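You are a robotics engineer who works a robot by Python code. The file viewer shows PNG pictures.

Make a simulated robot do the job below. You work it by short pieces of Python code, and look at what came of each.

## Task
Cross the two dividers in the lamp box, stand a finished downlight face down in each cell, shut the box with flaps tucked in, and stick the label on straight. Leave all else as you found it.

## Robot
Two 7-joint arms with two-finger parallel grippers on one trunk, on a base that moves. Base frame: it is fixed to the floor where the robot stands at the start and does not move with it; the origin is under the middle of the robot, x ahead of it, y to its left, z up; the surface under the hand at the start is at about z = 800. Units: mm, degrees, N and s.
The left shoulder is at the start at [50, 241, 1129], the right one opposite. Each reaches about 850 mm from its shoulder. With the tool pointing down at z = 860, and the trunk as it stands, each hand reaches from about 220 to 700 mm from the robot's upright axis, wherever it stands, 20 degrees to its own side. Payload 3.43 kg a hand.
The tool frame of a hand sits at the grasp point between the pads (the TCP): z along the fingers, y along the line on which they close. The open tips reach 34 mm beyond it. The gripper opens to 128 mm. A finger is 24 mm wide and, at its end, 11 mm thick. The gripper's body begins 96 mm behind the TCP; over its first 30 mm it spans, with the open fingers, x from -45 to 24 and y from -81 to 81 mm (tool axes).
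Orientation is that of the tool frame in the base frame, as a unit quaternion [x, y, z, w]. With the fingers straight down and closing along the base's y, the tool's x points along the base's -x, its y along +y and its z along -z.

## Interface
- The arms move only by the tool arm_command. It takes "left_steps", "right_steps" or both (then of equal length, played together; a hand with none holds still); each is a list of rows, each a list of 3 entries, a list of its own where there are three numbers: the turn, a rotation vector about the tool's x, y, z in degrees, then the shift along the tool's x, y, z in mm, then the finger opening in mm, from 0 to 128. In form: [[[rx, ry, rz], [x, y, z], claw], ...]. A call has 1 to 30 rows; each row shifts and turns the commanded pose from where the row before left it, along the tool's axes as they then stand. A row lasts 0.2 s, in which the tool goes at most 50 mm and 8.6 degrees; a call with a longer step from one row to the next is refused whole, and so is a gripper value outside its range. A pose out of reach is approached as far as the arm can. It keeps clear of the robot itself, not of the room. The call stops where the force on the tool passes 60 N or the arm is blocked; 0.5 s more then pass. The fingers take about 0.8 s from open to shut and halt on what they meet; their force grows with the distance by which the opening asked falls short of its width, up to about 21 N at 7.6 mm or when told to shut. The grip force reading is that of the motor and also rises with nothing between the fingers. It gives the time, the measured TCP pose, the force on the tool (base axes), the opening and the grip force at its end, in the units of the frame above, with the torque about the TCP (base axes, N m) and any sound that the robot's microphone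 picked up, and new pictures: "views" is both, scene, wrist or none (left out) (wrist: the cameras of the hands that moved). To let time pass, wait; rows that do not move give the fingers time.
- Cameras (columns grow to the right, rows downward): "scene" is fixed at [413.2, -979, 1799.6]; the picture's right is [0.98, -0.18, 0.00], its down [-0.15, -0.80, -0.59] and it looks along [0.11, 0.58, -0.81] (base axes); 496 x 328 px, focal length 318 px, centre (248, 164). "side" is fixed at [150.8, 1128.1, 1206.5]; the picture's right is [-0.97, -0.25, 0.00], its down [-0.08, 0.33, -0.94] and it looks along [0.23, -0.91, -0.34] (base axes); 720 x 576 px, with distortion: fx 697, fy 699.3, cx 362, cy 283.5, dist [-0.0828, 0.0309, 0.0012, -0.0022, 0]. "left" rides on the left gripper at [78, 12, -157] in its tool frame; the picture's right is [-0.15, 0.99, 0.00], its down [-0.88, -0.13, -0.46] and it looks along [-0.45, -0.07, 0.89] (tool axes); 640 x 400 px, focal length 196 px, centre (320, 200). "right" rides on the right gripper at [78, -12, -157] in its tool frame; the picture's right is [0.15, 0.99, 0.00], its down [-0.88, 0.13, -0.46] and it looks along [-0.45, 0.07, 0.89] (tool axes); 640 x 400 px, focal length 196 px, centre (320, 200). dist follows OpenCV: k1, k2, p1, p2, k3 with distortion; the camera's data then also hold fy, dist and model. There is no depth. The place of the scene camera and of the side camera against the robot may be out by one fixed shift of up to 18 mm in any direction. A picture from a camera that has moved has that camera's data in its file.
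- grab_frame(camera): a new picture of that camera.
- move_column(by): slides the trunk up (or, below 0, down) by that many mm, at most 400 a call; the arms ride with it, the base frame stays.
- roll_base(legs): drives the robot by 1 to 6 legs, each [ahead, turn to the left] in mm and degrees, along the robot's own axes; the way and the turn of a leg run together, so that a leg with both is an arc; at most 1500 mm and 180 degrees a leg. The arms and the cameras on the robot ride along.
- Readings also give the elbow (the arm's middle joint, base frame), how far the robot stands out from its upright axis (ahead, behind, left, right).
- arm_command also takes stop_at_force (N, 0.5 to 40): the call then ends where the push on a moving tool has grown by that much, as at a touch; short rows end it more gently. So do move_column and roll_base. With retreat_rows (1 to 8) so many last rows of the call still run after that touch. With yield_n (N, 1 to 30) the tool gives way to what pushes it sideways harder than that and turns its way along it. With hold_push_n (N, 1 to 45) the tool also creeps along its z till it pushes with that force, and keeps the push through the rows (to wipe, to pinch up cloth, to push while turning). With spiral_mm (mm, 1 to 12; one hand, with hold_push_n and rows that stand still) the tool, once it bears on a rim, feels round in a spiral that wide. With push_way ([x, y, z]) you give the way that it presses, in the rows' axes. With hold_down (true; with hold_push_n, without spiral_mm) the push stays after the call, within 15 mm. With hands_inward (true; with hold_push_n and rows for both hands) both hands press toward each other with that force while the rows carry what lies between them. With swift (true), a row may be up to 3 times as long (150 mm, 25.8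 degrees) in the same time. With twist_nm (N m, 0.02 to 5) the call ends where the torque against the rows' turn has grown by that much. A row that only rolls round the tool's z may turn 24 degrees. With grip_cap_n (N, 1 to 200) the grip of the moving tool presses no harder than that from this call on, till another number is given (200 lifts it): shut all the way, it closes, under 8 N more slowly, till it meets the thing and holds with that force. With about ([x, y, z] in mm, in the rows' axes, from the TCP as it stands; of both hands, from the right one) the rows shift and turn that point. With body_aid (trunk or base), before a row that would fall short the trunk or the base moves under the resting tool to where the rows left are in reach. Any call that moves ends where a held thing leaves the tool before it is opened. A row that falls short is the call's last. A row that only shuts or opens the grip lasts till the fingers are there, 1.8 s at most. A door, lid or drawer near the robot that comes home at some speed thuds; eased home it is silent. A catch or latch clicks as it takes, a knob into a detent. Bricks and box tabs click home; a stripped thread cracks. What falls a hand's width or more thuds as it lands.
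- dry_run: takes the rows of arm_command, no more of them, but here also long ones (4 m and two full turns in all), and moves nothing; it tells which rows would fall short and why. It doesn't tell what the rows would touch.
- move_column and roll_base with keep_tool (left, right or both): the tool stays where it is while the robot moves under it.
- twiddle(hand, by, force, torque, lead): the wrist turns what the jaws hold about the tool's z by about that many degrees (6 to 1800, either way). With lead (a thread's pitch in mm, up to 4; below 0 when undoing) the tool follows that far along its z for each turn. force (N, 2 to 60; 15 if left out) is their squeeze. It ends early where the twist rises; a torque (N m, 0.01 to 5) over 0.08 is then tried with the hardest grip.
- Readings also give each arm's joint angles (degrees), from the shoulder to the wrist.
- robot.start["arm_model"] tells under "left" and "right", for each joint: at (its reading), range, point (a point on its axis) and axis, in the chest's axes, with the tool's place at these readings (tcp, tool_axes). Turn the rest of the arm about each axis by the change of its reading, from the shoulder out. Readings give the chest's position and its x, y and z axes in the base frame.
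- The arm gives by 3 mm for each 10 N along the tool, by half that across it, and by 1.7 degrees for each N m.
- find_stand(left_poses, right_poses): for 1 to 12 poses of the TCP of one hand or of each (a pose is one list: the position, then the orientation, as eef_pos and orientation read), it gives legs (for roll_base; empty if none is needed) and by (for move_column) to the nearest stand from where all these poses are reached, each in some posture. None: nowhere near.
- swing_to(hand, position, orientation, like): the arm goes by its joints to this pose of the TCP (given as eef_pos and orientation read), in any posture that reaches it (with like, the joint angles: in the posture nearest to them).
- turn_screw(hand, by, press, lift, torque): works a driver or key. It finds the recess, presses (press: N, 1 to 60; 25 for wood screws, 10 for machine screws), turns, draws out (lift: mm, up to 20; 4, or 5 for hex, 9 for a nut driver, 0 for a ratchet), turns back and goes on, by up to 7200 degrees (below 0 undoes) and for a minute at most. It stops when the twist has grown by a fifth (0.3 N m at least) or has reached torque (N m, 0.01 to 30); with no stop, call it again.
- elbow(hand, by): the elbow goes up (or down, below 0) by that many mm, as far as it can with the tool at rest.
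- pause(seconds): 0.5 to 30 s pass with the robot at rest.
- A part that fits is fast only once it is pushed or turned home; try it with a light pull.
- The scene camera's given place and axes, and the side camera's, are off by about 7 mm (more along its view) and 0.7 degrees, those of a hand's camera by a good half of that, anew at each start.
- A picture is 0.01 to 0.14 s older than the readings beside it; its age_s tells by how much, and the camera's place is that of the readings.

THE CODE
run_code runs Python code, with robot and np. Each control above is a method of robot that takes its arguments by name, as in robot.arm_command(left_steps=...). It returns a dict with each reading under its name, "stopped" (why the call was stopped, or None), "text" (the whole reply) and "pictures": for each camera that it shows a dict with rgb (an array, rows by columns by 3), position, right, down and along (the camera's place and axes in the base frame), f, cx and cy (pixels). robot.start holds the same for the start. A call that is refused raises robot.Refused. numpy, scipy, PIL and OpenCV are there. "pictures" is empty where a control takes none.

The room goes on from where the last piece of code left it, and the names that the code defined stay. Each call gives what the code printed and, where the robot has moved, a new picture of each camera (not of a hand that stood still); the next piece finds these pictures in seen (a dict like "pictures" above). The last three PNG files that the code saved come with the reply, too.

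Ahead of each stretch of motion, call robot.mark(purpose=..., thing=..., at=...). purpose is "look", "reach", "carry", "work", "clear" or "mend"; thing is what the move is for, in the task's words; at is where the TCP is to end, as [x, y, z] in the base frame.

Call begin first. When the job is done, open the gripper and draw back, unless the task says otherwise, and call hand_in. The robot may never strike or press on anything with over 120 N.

Request:
begin()

```text
The code runs in /workdir/runs/start0.
t: 0.0
left_eef_pos: [437.7, 52.9, 1034.4]
left_orientation: [-0.001, 1.0, 0.0, 0.0]
left_force: [-0.4, -0.2, -0.3]
left_moment: [0.0, 0.0, 0.0]
left_width: 127.8
left_finger_force: 0.0
left_joint angles: [112.3, 20.4, -92.7, 91.7, -69.0, 94.5, -108.3]
left_elbow: [328.0, 329.9, 1243.2]
right_eef_pos: [405.3, -318.5, 957.1]
right_orientation: [0.001, 1.0, 0.001, 0.0]
right_force: [-0.3, 0.5, -0.2]
right_moment: [0.0, 0.03, 0.01]
right_width: 128.1
right_finger_force: 0.1
right_joint angles: [-29.8, 131.0, 24.2, 113.2, -60.6, 66.8, -143.7]
right_elbow: [169.0, -471.3, 1300.9]
trunk travel left (down, up): [-300.0, 101.0]
robot x, y, heading: [-1.7, -4.4, 0.3]
stands out: [483.0, 280.0, 388.0, 544.0]
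chest position: [-0.3, 0.4, 1128.5]
chest axes: [[1.0, 0.0, 0.0], [0.0, 1.0, 0.0], [0.0, 0.0, 1.0]]
at 0 s; pictures: scene, right, left, side
```

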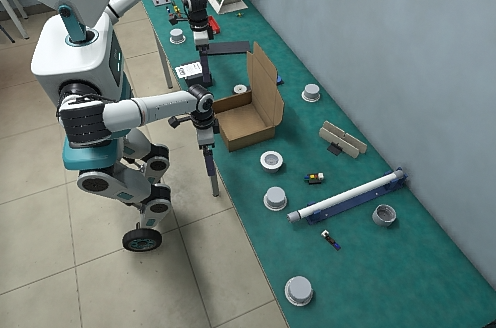

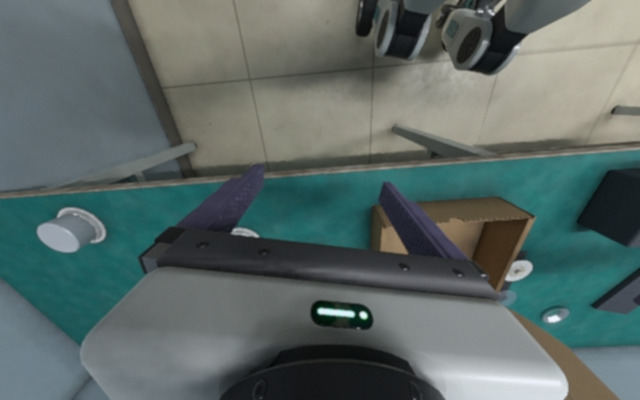

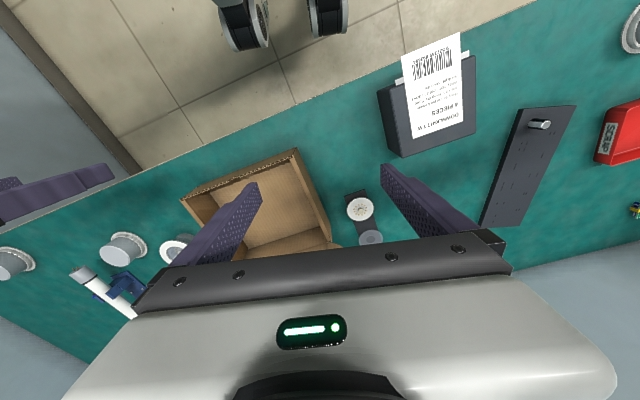

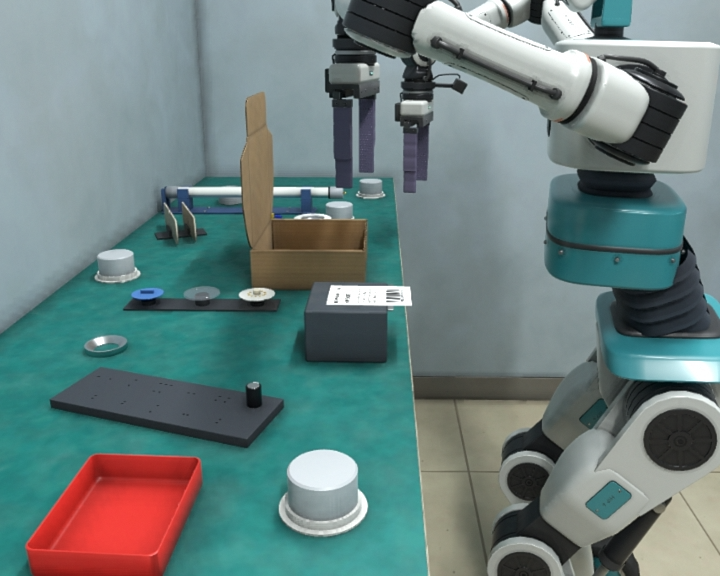

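```python
import numpy as np, cv2
from PIL import Image
print(robot.start.keys())
print(robot.start['text'] if 'text' in robot.start else '')
for k,v in robot.start['pictures'].items():
    print(k,{a:(b if a!='rgb' else b.shape) for a,b in v.items()})
print(robot.start['arm_model'])
def up(img,name,s=3,box=None):
    if box is not None:
        x0,y0,x1,y1=box; img=img[y0:y1,x0:x1]
    Image.fromarray(cv2.resize(img,None,fx=s,fy=s,interpolation=cv2.INTER_CUBIC)).save(name)
P=robot.start['pictures']
up(P['scene']['rgb'],'a.png',4,(130,0,496,328))
up(P['side']['rgb'],'b.png',3,(0,60,460,420))
up(P['left']['rgb'],'c.png',2.5)
```

```text
dict_keys(['stopped', 'text', 't', 'left_eef_pos', 'left_orientation', 'left_force', 'left_moment', 'left_width', 'left_finger_force', 'left_joint angles', 'left_elbow', 'right_eef_pos', 'right_orientation', 'right_force', 'right_moment', 'right_width', 'right_finger_force', 'right_joint angles', 'right_elbow', 'trunk travel left (down, up)', 'robot x, y, heading', 'stands out', 'chest position', 'chest axes', 'pictures', 'arm_model'])
t: 0.0
left_eef_pos: [437.7, 52.9, 1034.4]
left_orientation: [-0.001, 1.0, 0.0, 0.0]
left_force: [-0.4, -0.2, -0.3]
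left_moment: [0.0, 0.0, 0.0]
left_width: 127.8
left_finger_force: 0.0
left_joint angles: [112.3, 20.4, -92.7, 91.7, -69.0, 94.5, -108.3]
left_elbow: [328.0, 329.9, 1243.2]
right_eef_pos: [405.3, -318.5, 957.1]
right_orientation: [0.001, 1.0, 0.001, 0.0]
right_force: [-0.3, 0.5, -0.2]
right_moment: [0.0, 0.03, 0.01]
right_width: 128.1
right_finger_force: 0.1
right_joint angles: [-29.8, 131.0, 24.2, 113.2, -60.6, 66.8, -143.7]
right_elbow: [169.0, -471.3, 1300.9]
trunk travel left (down, up): [-300.0, 101.0]
robot x, y, heading: [-1.7, -4.4, 0.3]
stands out: [483.0, 280.0, 388.0, 544.0]
chest position: [-0.3, 0.4, 1128.5]
chest axes: [[1.0, 0.0, 0.0], [0.0, 1.0, 0.0], [0.0, 0.0, 1.0]]
scene {'position': array([ 413.2, -979. , 1799.6]), 'right': array([ 0.9833, -0.1822,  0.    ]), 'down': array([-0.1477, -0.7973, -0.5852]), 'along': array([ 0.1066,  0.5754, -0.8109]), 'f': 317.9, 'cx': 248.0, 'cy': 164.0, 'age_s': 0.102, 'rgb': (328, 496, 3)}
right {'position': array([ 326.8, -329.7, 1113.5]), 'right': array([-1.457e-01,  9.893e-01,  7.000e-04]), 'down': array([0.8807, 0.1293, 0.4559]), 'along': array([ 0.4509,  0.067 , -0.89  ]), 'f': 195.8, 'cx': 320.0, 'cy': 200.0, 'age_s': 0.114, 'rgb': (400, 640, 3)}
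left {'position': array([ 360.7,   65.2, 1192.6]), 'right': array([ 1.431e-01,  9.897e-01, -3.000e-04]), 'down': array([ 0.8807, -0.1272,  0.4564]), 'along': array([ 0.4516, -0.0655, -0.8897]), 'f': 195.8, 'cx': 320.0, 'cy': 200.0, 'age_s': 0.107, 'rgb': (400, 640, 3)}
side {'position': array([ 150.8, 1128.1, 1206.5]), 'right': array([-0.9689, -0.2474,  0.    ]), 'down': array([-0.083 ,  0.325 , -0.9421]), 'along': array([ 0.2331, -0.9128, -0.3354]), 'f': 697.0, 'cx': 362.0, 'cy': 283.5, 'fy': 699.3, 'dist': array([-0.0828,  0.0309,  0.0012, -0.0022,  0.    ]), 'model': 'radial', 'age_s': 0.099, 'rgb': (576, 720, 3)}
{'left': {'at': [112.31, 20.38, -92.66, 91.65, -68.95, 94.48, -108.29], 'range': [[-66.0, 170.0], [-23.0, 147.0], [-147.0, 147.0], [2.0, 144.0], [-164.0, 164.0], [-115.0, 115.0], [-172.0, 172.0]], 'point': [[50.0, 176.8, 0.0], [50.0, 241.2, 0.0], [130.7, 273.5, 33.1], [325.6, 330.4, 112.1], [373.3, 245.9, 126.8], [437.4, 52.9, 142.9], [437.5, 52.9, 87.9]], 'axis': [[0.0, -1.0, 0.0], [-0.3795, 0.0, 0.9252], [-0.8673, -0.3482, -0.3558], [0.3642, 0.0435, -0.9303], [-0.3142, 0.9461, -0.0787], [0.949, 0.3152, 0.0002], [-0.0004, 0.0005, 1.0]], 'slides': [False, False, False, False, False, False, False], 'tcp': [437.5, 52.8, -93.1], 'tool_axes': [[-1.0, -0.0015, -0.0004], [-0.0015, 1.0, -0.0005], [0.0004, -0.0005, -1.0]]}, 'right': {'at': [-29.76, 131.0, 24.21, 113.17, -60.6, 66.84, -143.7], 'range': [[-66.0, 170.0], [-23.0, 147.0], [-147.0, 147.0], [2.0, 144.0], [-164.0, 164.0], [-115.0, 115.0], [-172.0, 172.0]], 'point': [[50.0, -176.7, 0.0], [50.0, -241.1, 0.0], [80.3, -311.3, 53.0], [169.9, -469.7, 172.9], [254.4, -429.2, 144.2], [405.6, -318.2, 63.9], [405.6, -318.2, 8.9]], 'axis': [[0.0, -1.0, 0.0], [-0.8681, 0.0, 0.4963], [0.3256, -0.7547, 0.5696], [-0.0144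, 0.5984, 0.8011], [0.7409, 0.5443, -0.3933], [-0.592, 0.8059, 0.0001], [0.0, 0.0001, -1.0]], 'slides': [False, False, False, False, False, False, False], 'tcp': [405.6, -318.1, -172.1], 'tool_axes': [[-1.0, 0.0, 0.0], [0.0, 1.0, 0.0001], [0.0, 0.0001, -1.0]]}}
at 0 s; pictures: a.png, b.png, c.png
```

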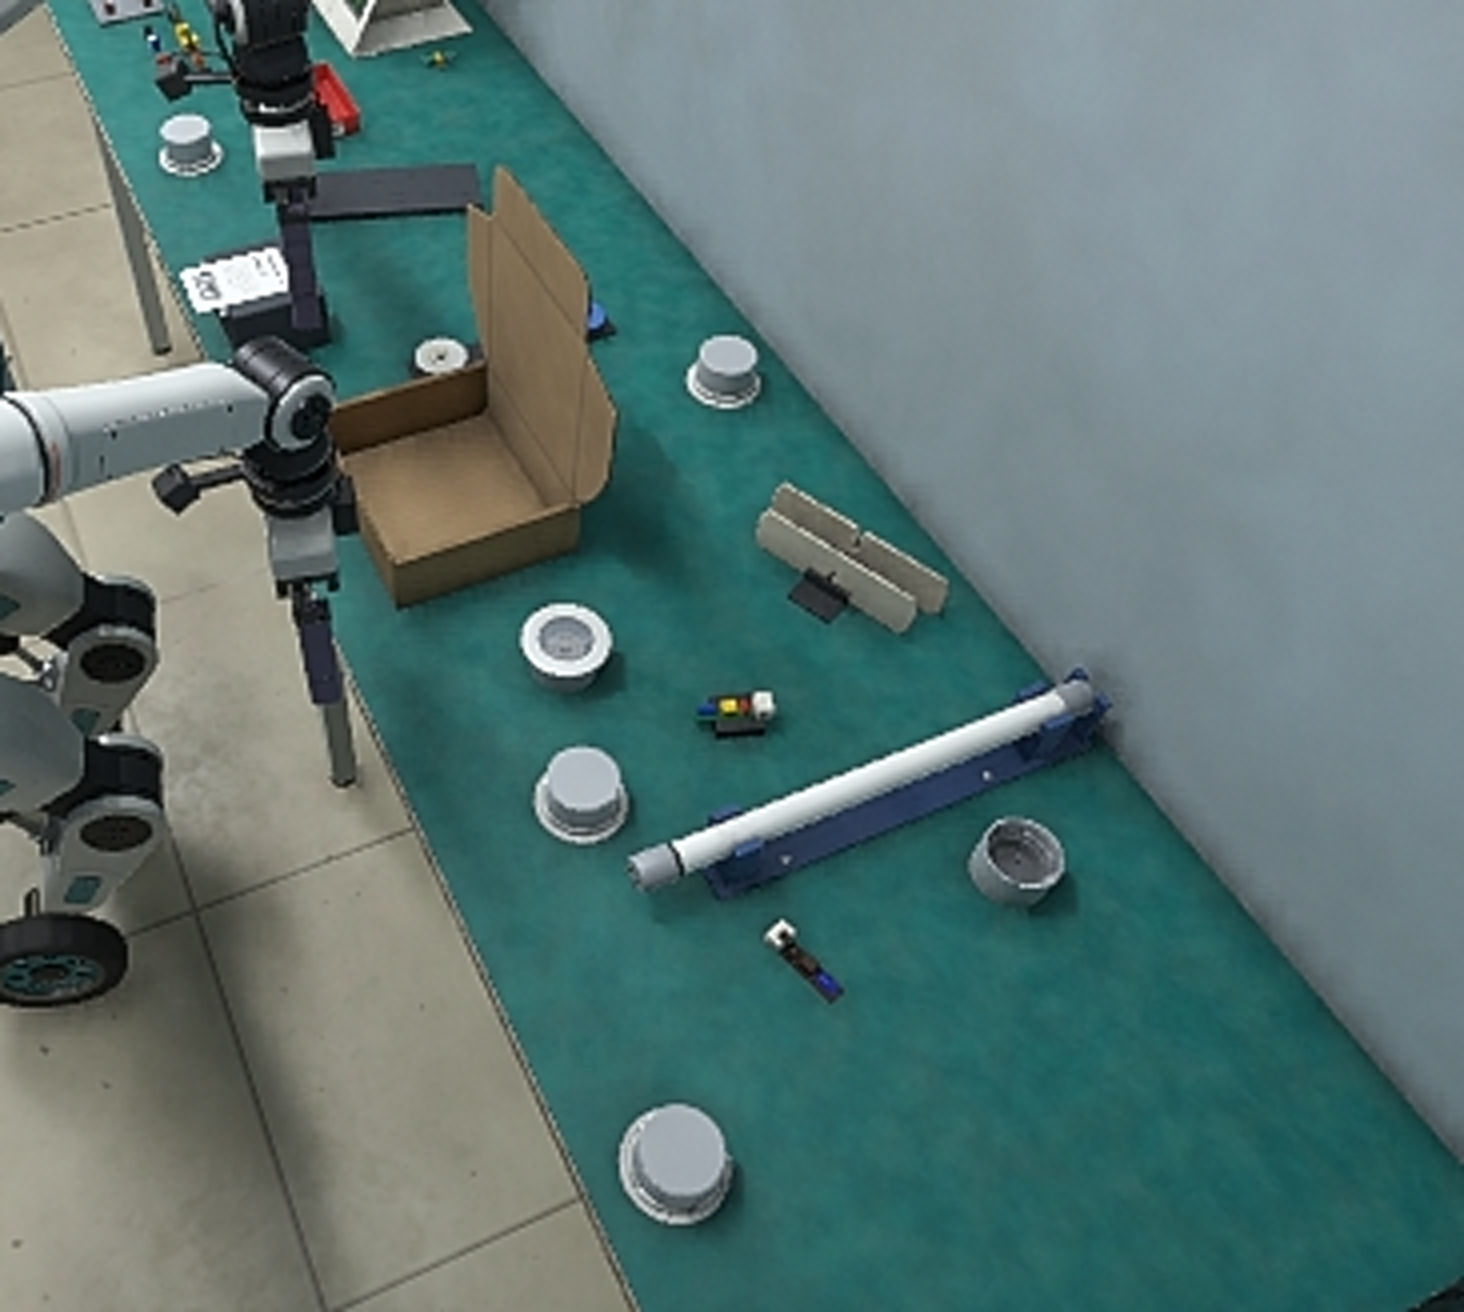

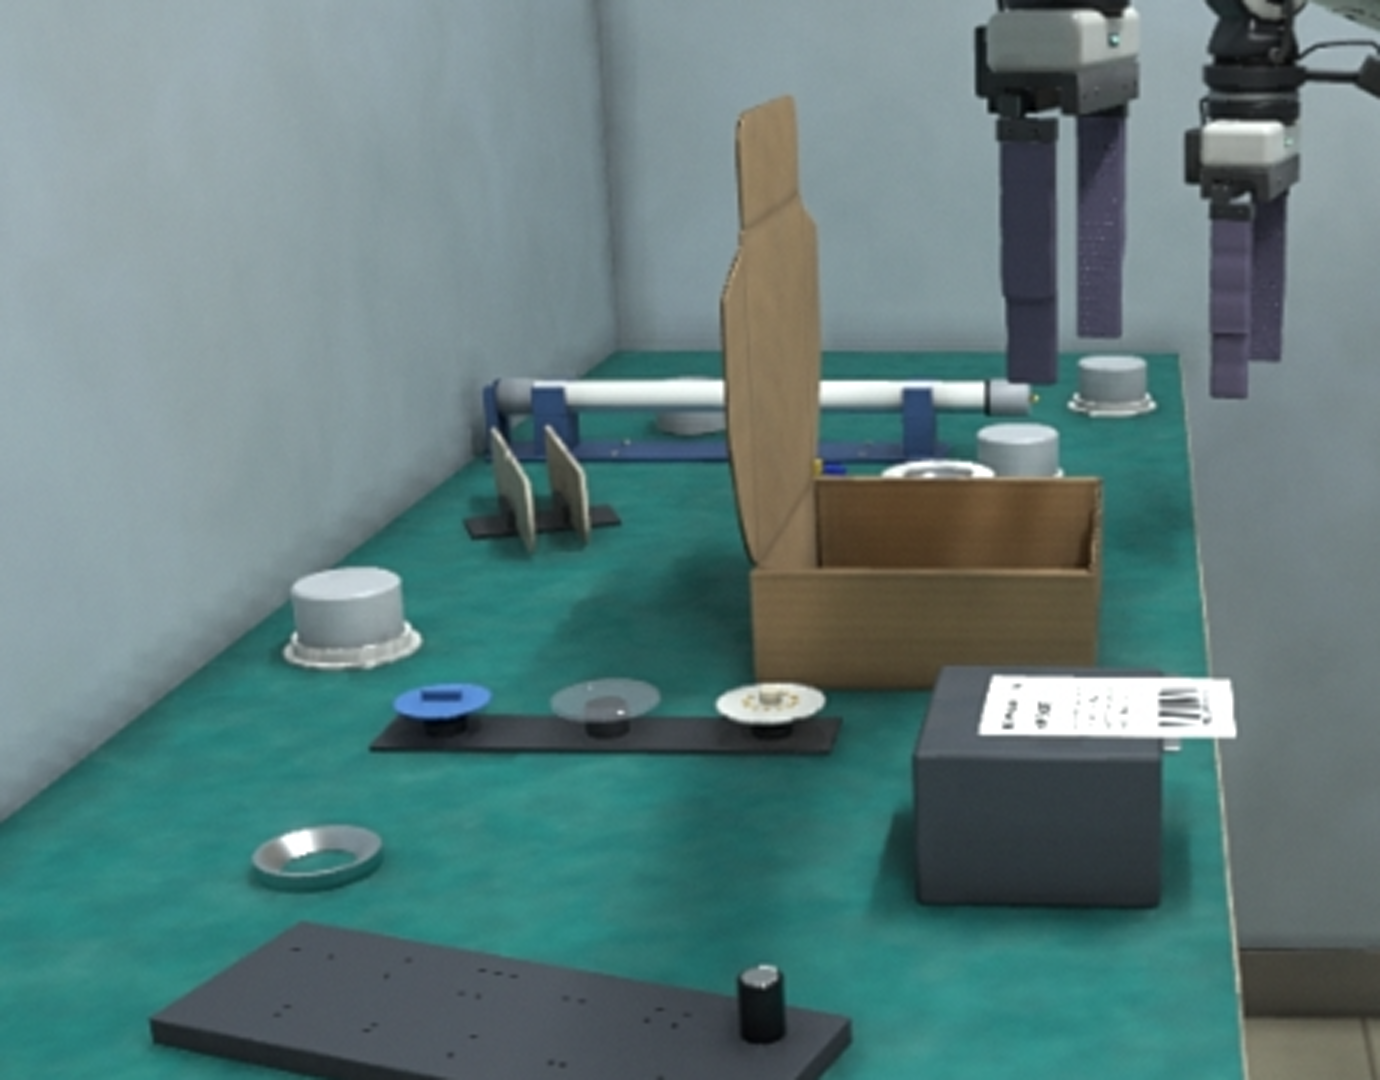

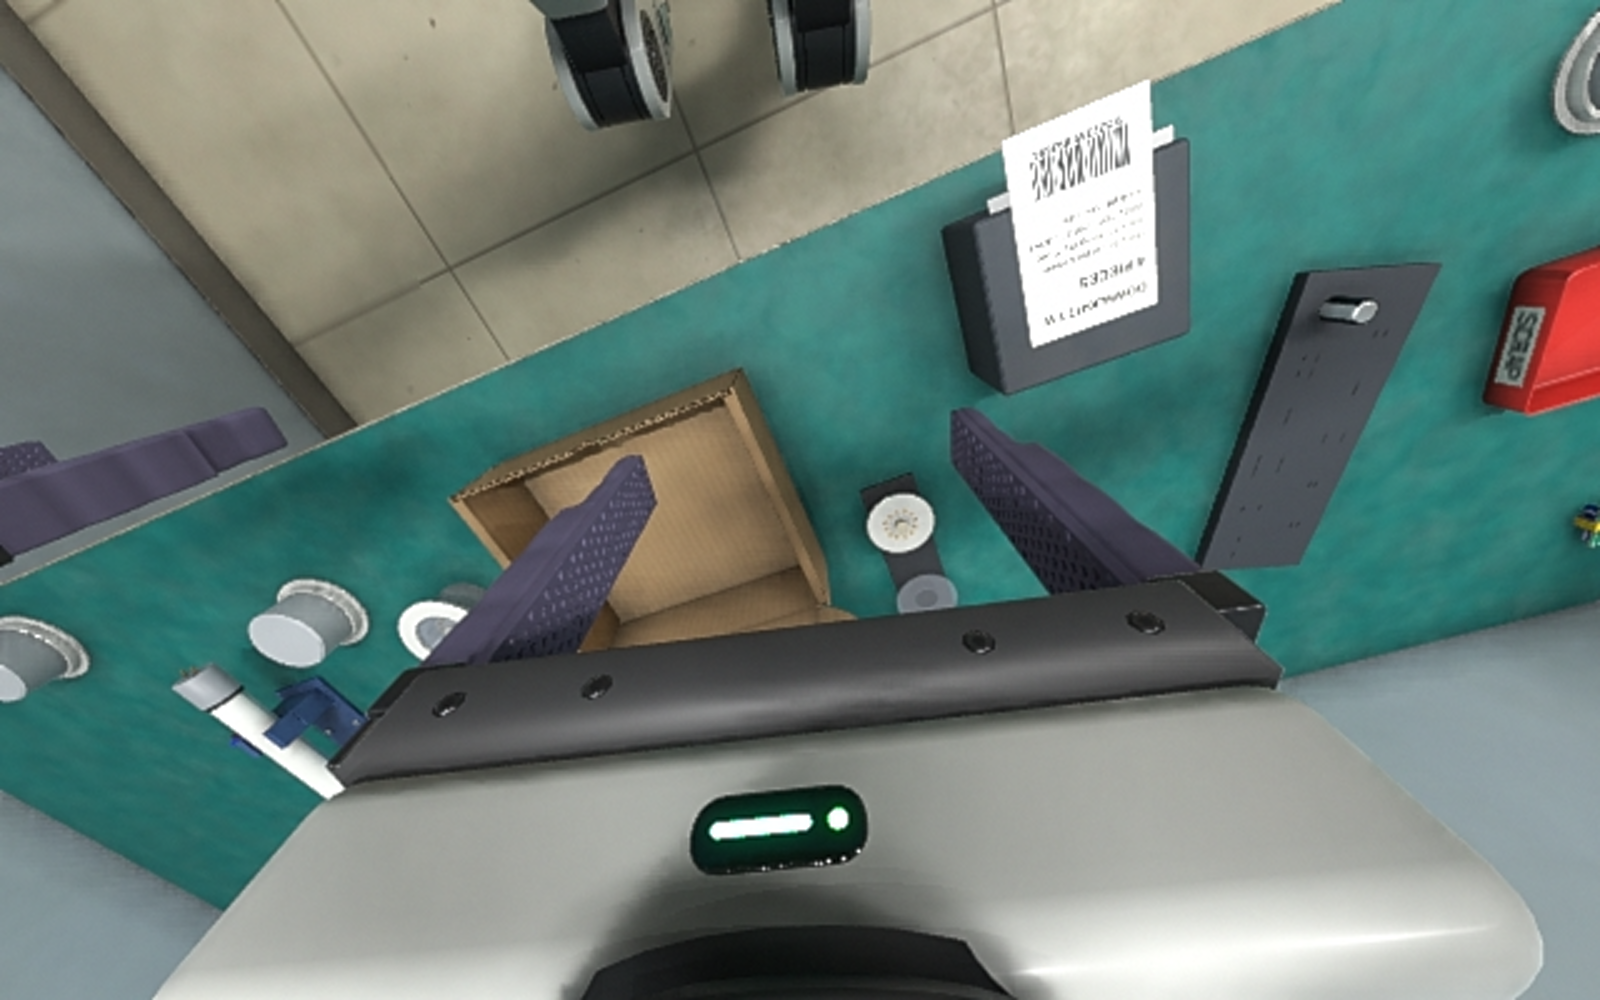

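```python
from scipy.spatial.transform import Rotation as Rot
def getpic(cam,n=1):
    acc=None
    for i in range(n):
        r=robot.grab_frame(camera=cam)
        p=r['pictures'][cam]
        acc=p['rgb'].astype(np.float32) if acc is None else acc+p['rgb']
    p=dict(p); p['rgb']=np.clip(acc/n+0.5,0,255).astype(np.uint8)
    return p
def ray(p,u,v):
    fy=p.get('fy',p['f'])
    if 'dist' in p:
        K=np.array([[p['f'],0,p['cx']],[0,fy,p['cy']],[0,0,1.]])
        x,y=cv2.undistortPoints(np.array([[[u,v]]],float),K,np.array(p['dist']))[0,0]
    else:
        x=(u-p['cx'])/p['f']; y=(v-p['cy'])/fy
    d=np.array(p['right'])*x+np.array(p['down'])*y+np.array(p['along'])
    return np.array(p['position'],float),d/np.linalg.norm(d)
def onz(p,u,v,z):
    o,d=ray(p,u,v); return o+d*(z-o[2])/d[2]
def proj(p,X):
    X=np.atleast_2d(np.array(X,float))-p['position']
    x=X@p['right'];y=X@p['down'];z=X@p['along']
    x=x/z;y=y/z
    if 'dist' in p:
        k1,k2,p1,p2,k3=p['dist'];r2=x*x+y*y
        s=1+k1*r2+k2*r2*r2+k3*r2**3
        x,y=x*s+2*p1*x*y+p2*(r2+2*x*x), y*s+p1*(r2+2*y*y)+2*p2*x*y
    return np.stack([x*p['f']+p['cx'],y*p.get('fy',p['f'])+p['cy']],1)
def tri(obs):
    A=np.zeros((3,3));b=np.zeros(3)
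    R=[ray(*o) for o in obs]
    for o,d in R:
        M=np.eye(3)-np.outer(d,d);A+=M;b+=M@o
    X=np.linalg.solve(A,b)
    return X,[round(float(np.linalg.norm(np.cross(X-o,d))),1) for o,d in R]
def crop(p,name,box,s=6,grid=10,marks=None,gamma=1.0):
    img=p['rgb'] if isinstance(p,dict) else p
    x0,y0,x1,y1=box
    x0=max(x0,0);y0=max(y0,0);x1=min(x1,img.shape[1]);y1=min(y1,img.shape[0])
    im=cv2.resize(img[y0:y1,x0:x1],None,fx=s,fy=s,interpolation=cv2.INTER_CUBIC)
    if gamma!=1.0: im=(255*(im/255.)**gamma).astype(np.uint8)
    im=np.ascontiguousarray(im)
    if grid:
        for x in range((x0//grid+1)*grid,x1,grid):
            X=int((x-x0+0.5)*s);cv2.line(im,(X,0),(X,8),(255,255,0),1);cv2.putText(im,str(x),(X-12,20),0,0.4,(255,255,0),1)
        for y in range((y0//grid+1)*grid,y1,grid):
            Y=int((y-y0+0.5)*s);cv2.line(im,(0,Y),(8,Y),(255,255,0),1);cv2.putText(im,str(y),(10,Y+4),0,0.4,(255,255,0),1)
    if marks is not None:
        for m in marks:
            m=np.atleast_2d(m)
            q=[(int((a-x0+0.5)*s),int((b-y0+0.5)*s)) for a,b in m]
            if len(q)==1: cv2.circle(im,q[0],3,(255,0,0),1)
            for a,b in zip(q[:-1],q[1:]): cv2.line(im,a,b,(255,0,0),1)
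    if name: Image.fromarray(im).save(name)
    return im
np.set_printoptions(precision=1,suppress=True)
S0={c:getpic(c,8) for c in ['scene','side','left','right']}
crop(S0['scene'],'a.png',(200,30,380,220),7)
crop(S0['side'],'b.png',(80,80,420,320),4,20)
crop(S0['right'],'c.png',(340,150,640,350),5,20)
```

```text
at 0 s; pictures: a.png, b.png, c.png
```

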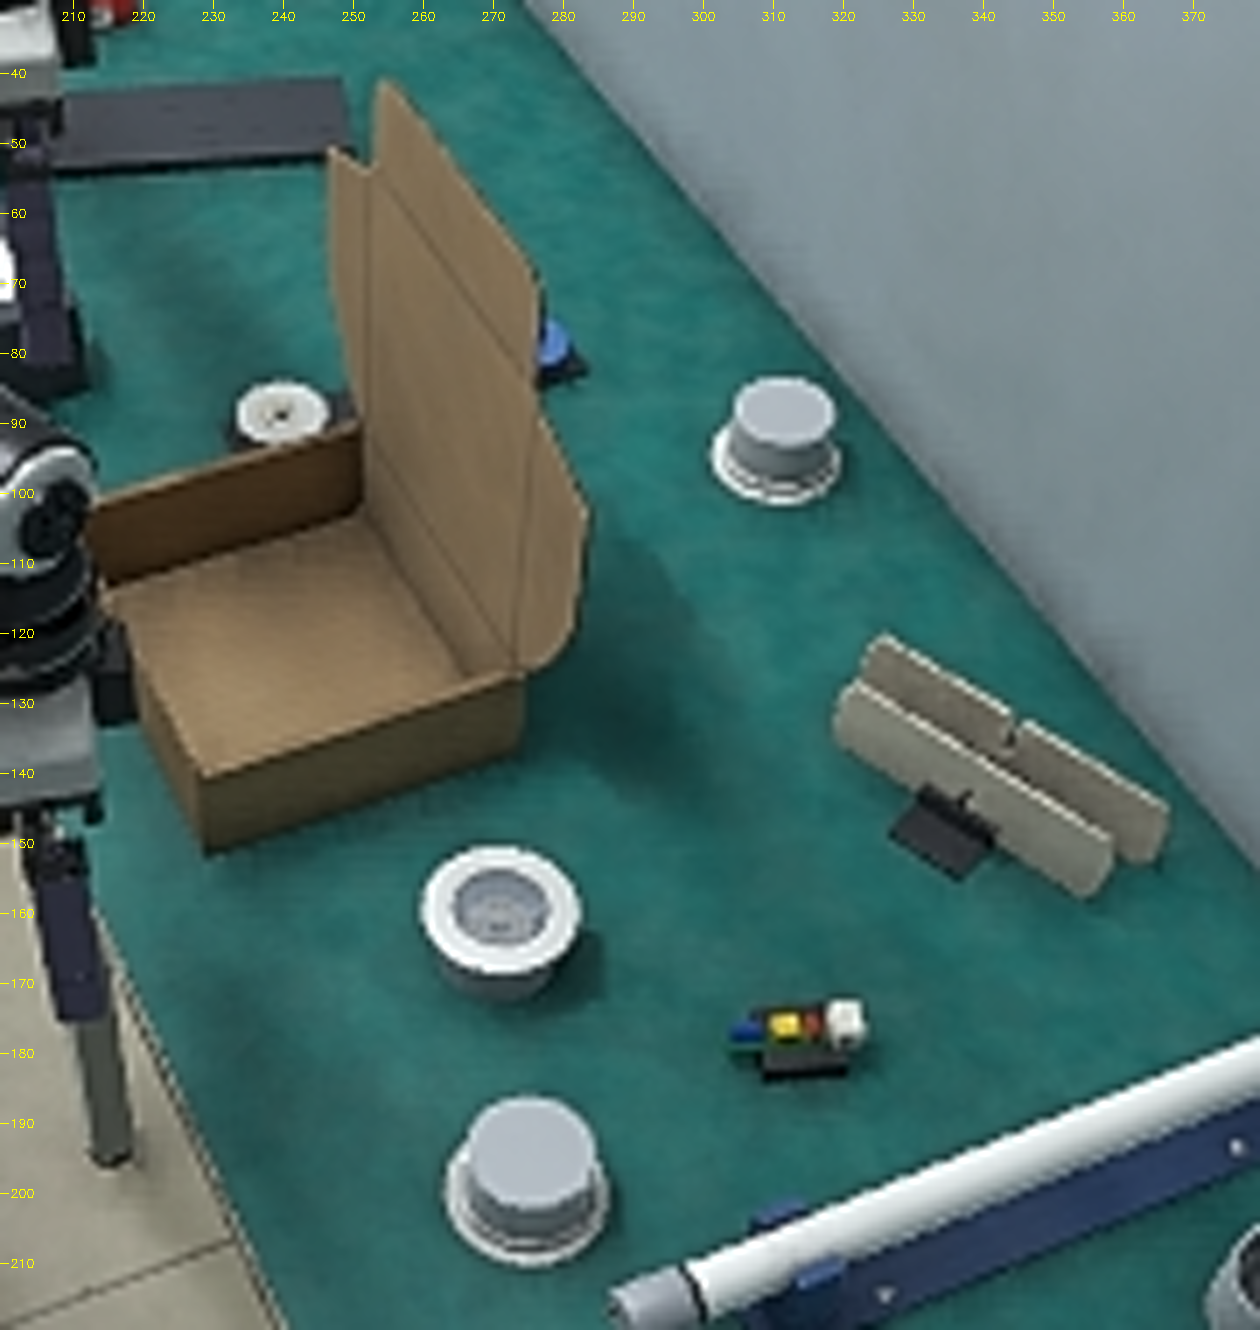

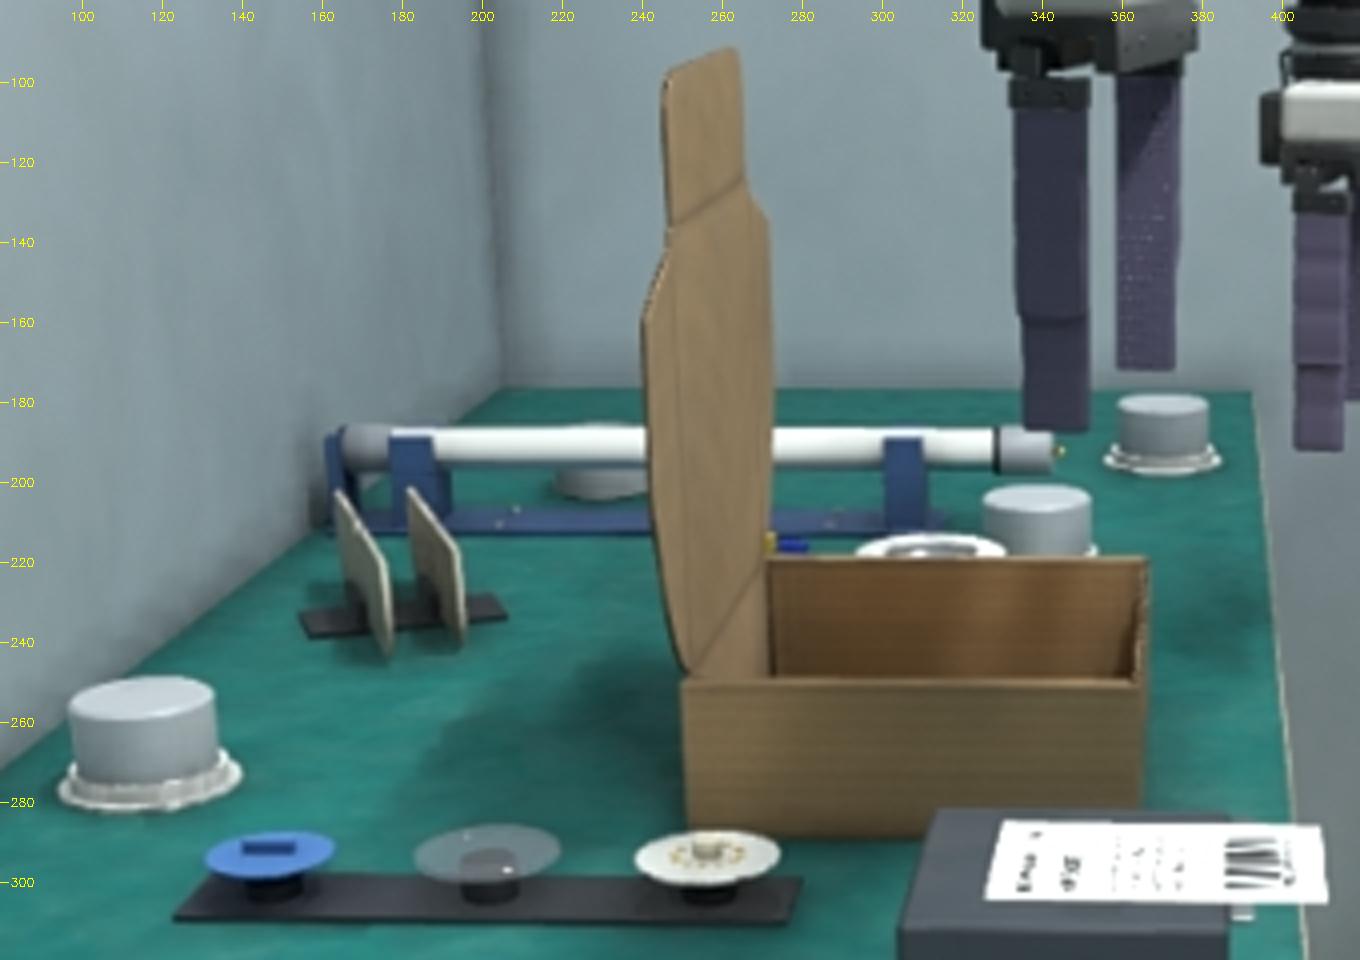

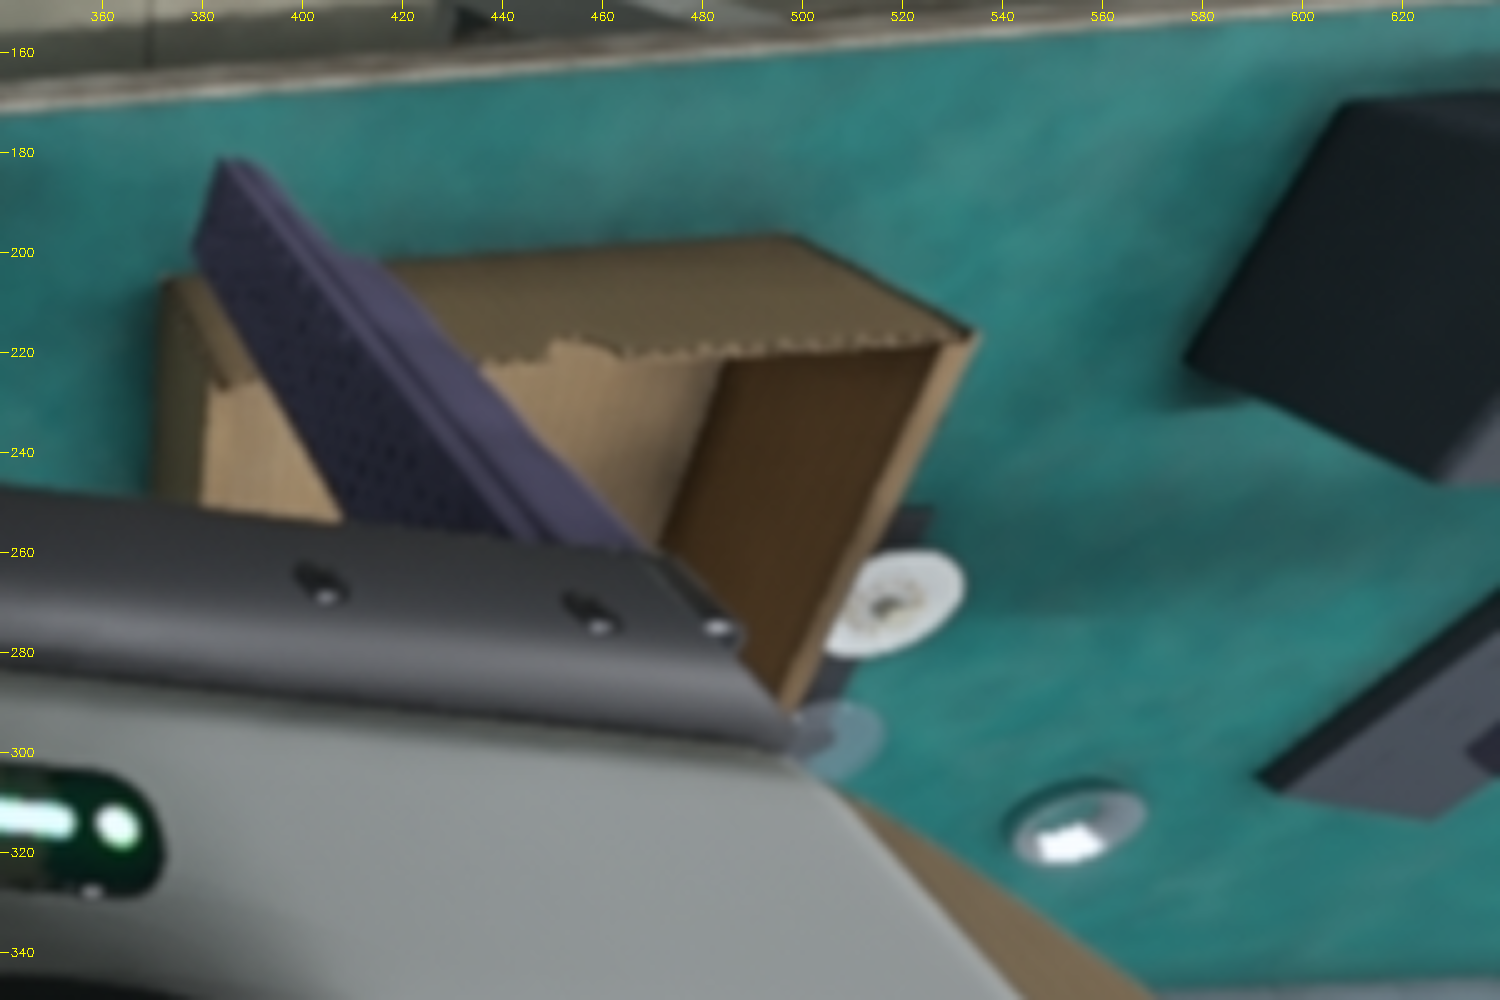

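```python
sc,sd,L0,R0=S0['scene'],S0['side'],S0['left'],S0['right']
crop(L0,'a.png',(160,130,400,270),6,20)
crop(L0,'b.png',(360,10,520,170),7,20)
crop(sd,'c.png',(270,430,390,550),8,20)
def c2(box,s,X,Y): return (box[0]+X/s-0.5, box[1]+Y/s-0.5)
bs=(200,30);bd=(80,80);br=(340,150)
print('front-right top',tri([(sc,*c2(bs,7,203,778)),(sd,*c2(bd,4,1150,558)),(R0,*c2(br,5,205,392))]))
print('back-right top',tri([(sc,*c2(bs,7,522,672)),(sd,*c2(bd,4,765,558))]))
print('front-left top',tri([(sd,*c2(bd,4,1140,682)),(R0,*c2(br,5,982,333)),(L0,296,148)]))
print('back-left top',tri([(sd,*c2(bd,4,683,682)),(sc,*c2(bs,7,362,422)),(L0,332,241)]))
print('front-right bottom',tri([(sc,*c2(bs,7,207,857)),(R0,*c2(br,5,163,283))]))
for n,(u,v) in dict(d1=(299,293),d2=(275,200),d3=(310.5,95),d4=(177.5,38),up=(271,166),hous=(384,219),rack=(338,146),disp=(190,80)).items():
    print(n,onz(sc,u,v,800))
for u,v in [(289,328),(240,218),(180,88),(143,5)]: print('edge',onz(sc,u,v,800))
for u,v in [(496,292),(380,152),(274,30)]: print('wall',onz(sc,u,v,800))
```

```text
front-right top (array([ 483.9, -203. ,  862. ]), [9.0, 6.6, 9.0])
back-right top (array([ 669.8, -147.3,  860.1]), [3.9, 3.9])
front-left top (array([430.3,  15.3, 860.1]), [1.2, 4.0, 3.8])
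back-left top (array([622.2,  60.2, 866.4]), [8.1, 8.2, 8.3])
front-right bottom (array([ 478.2, -214. ,  817. ]), [3.0, 3.0])
d1 [ 608.1 -766.7  800. ]
d2 [ 610.8 -443.8  800. ]
d3 [898.4  62.6 800. ]
d4 [321.8 629.8 800. ]
up [ 630.2 -295.2  800. ]
hous [ 963. -585.  800.]
rack [ 918.7 -247.8  800. ]
disp [361.8 268.9 800. ]
edge [ 554.4 -852.7  800. ]
edge [ 475.5 -490.8  800. ]
edge [311.3 220.2 800. ]
edge [ 134.8 1016.2  800. ]
wall [1190.9 -871.8  800. ]
wall [1072.7 -307.6  800. ]
wall [854.8 609.4 800. ]
at 0 s; pictures: a.png, b.png, c.png
```

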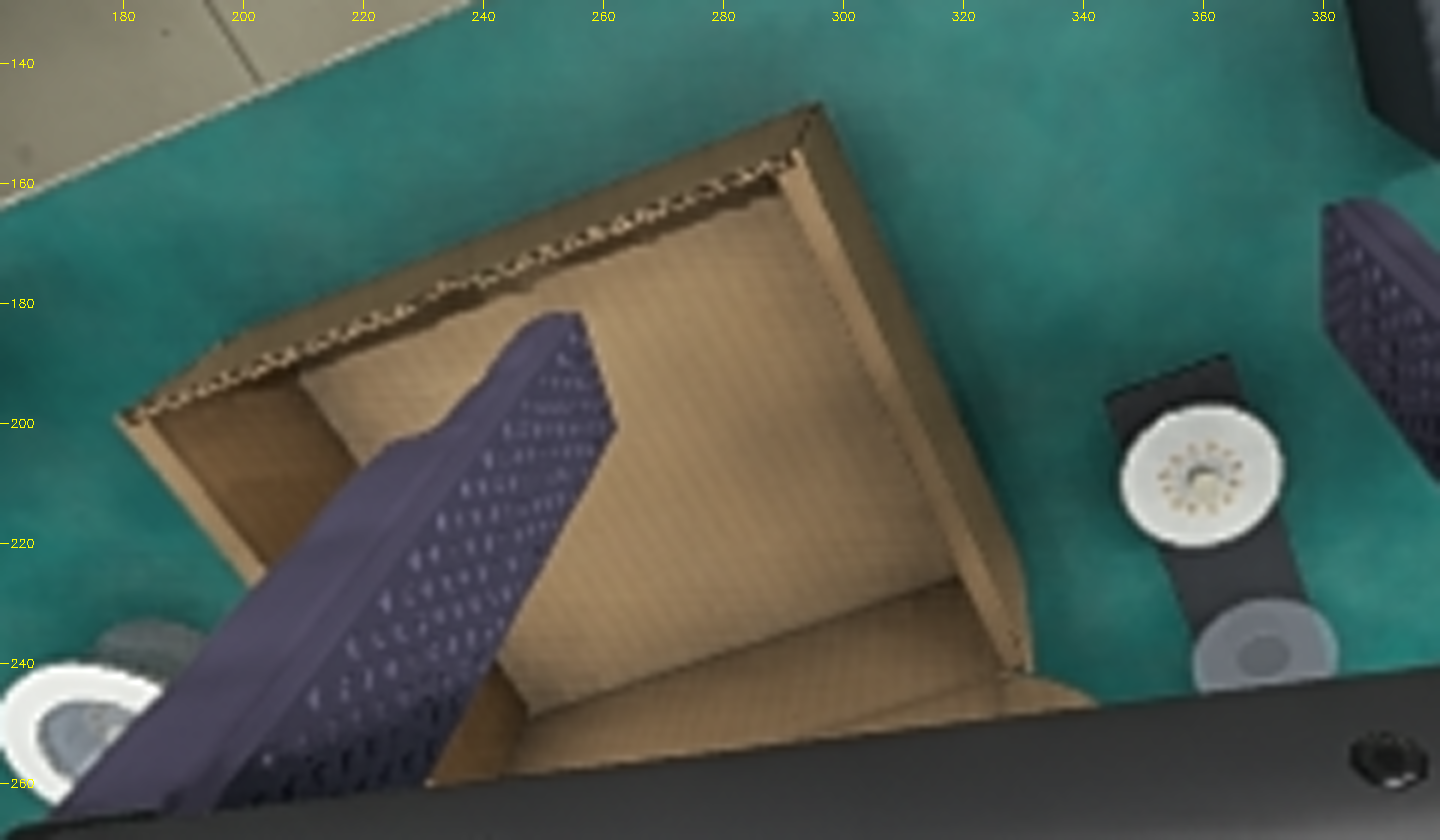

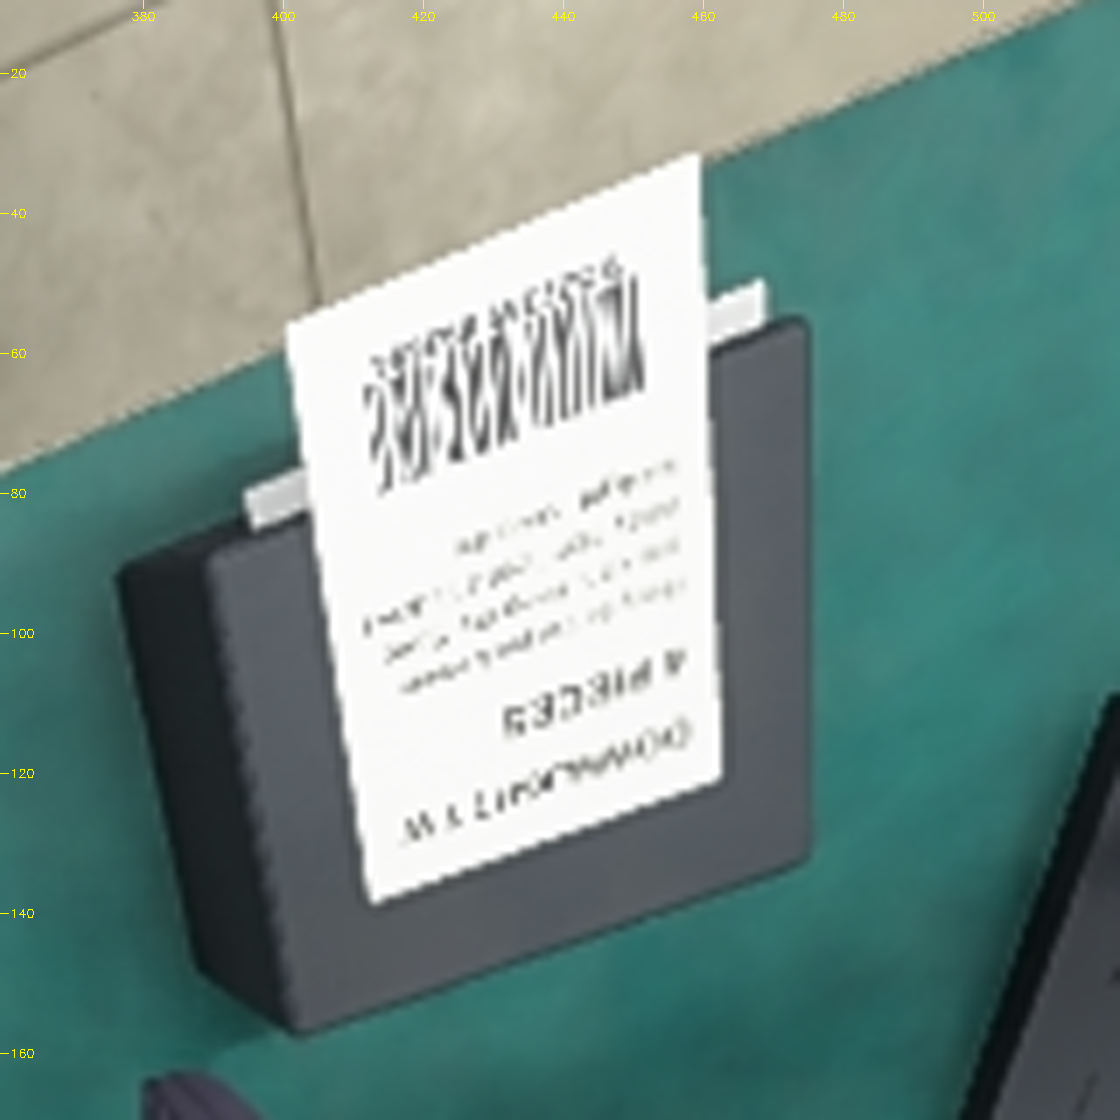

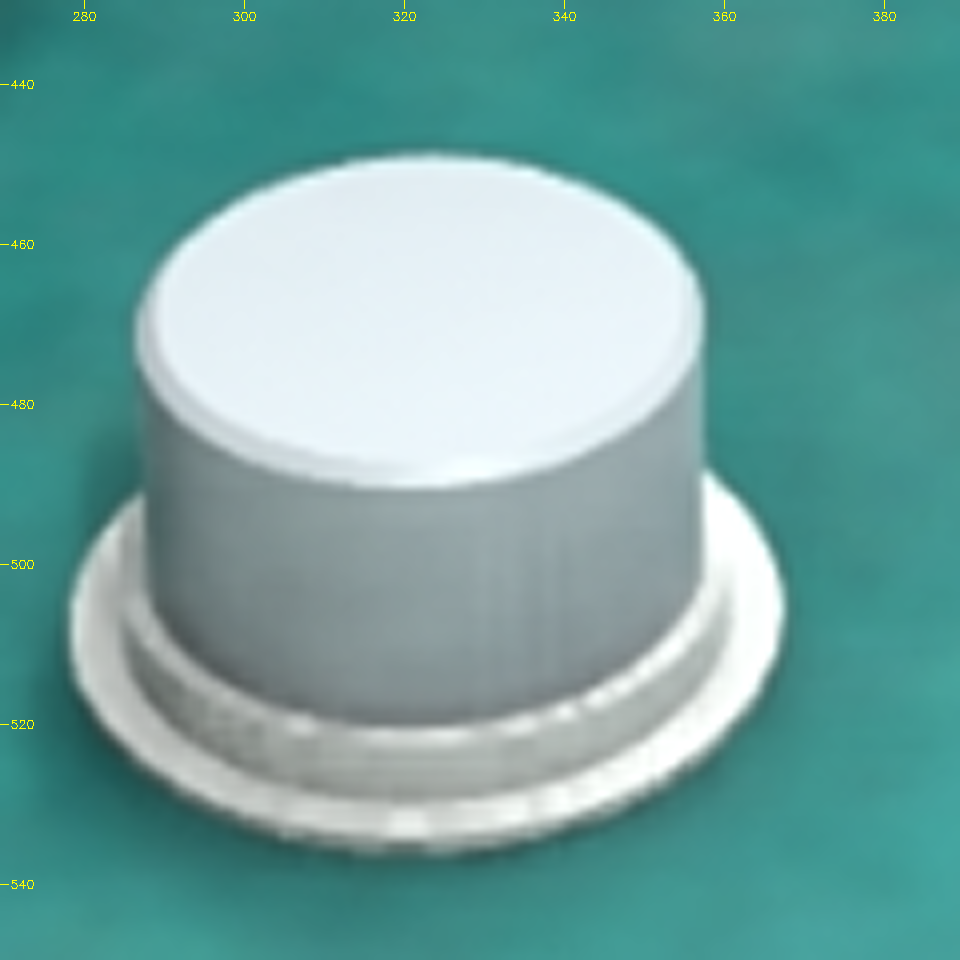

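```python
crop(sd,'a.png',(295,150,435,370),6,20)
crop(sd,'b.png',(140,185,220,255),14,10)
crop(sc,'c.png',(310,112,376,166),18,10)
```

```text
at 0 s; pictures: a.png, b.png, c.png
```

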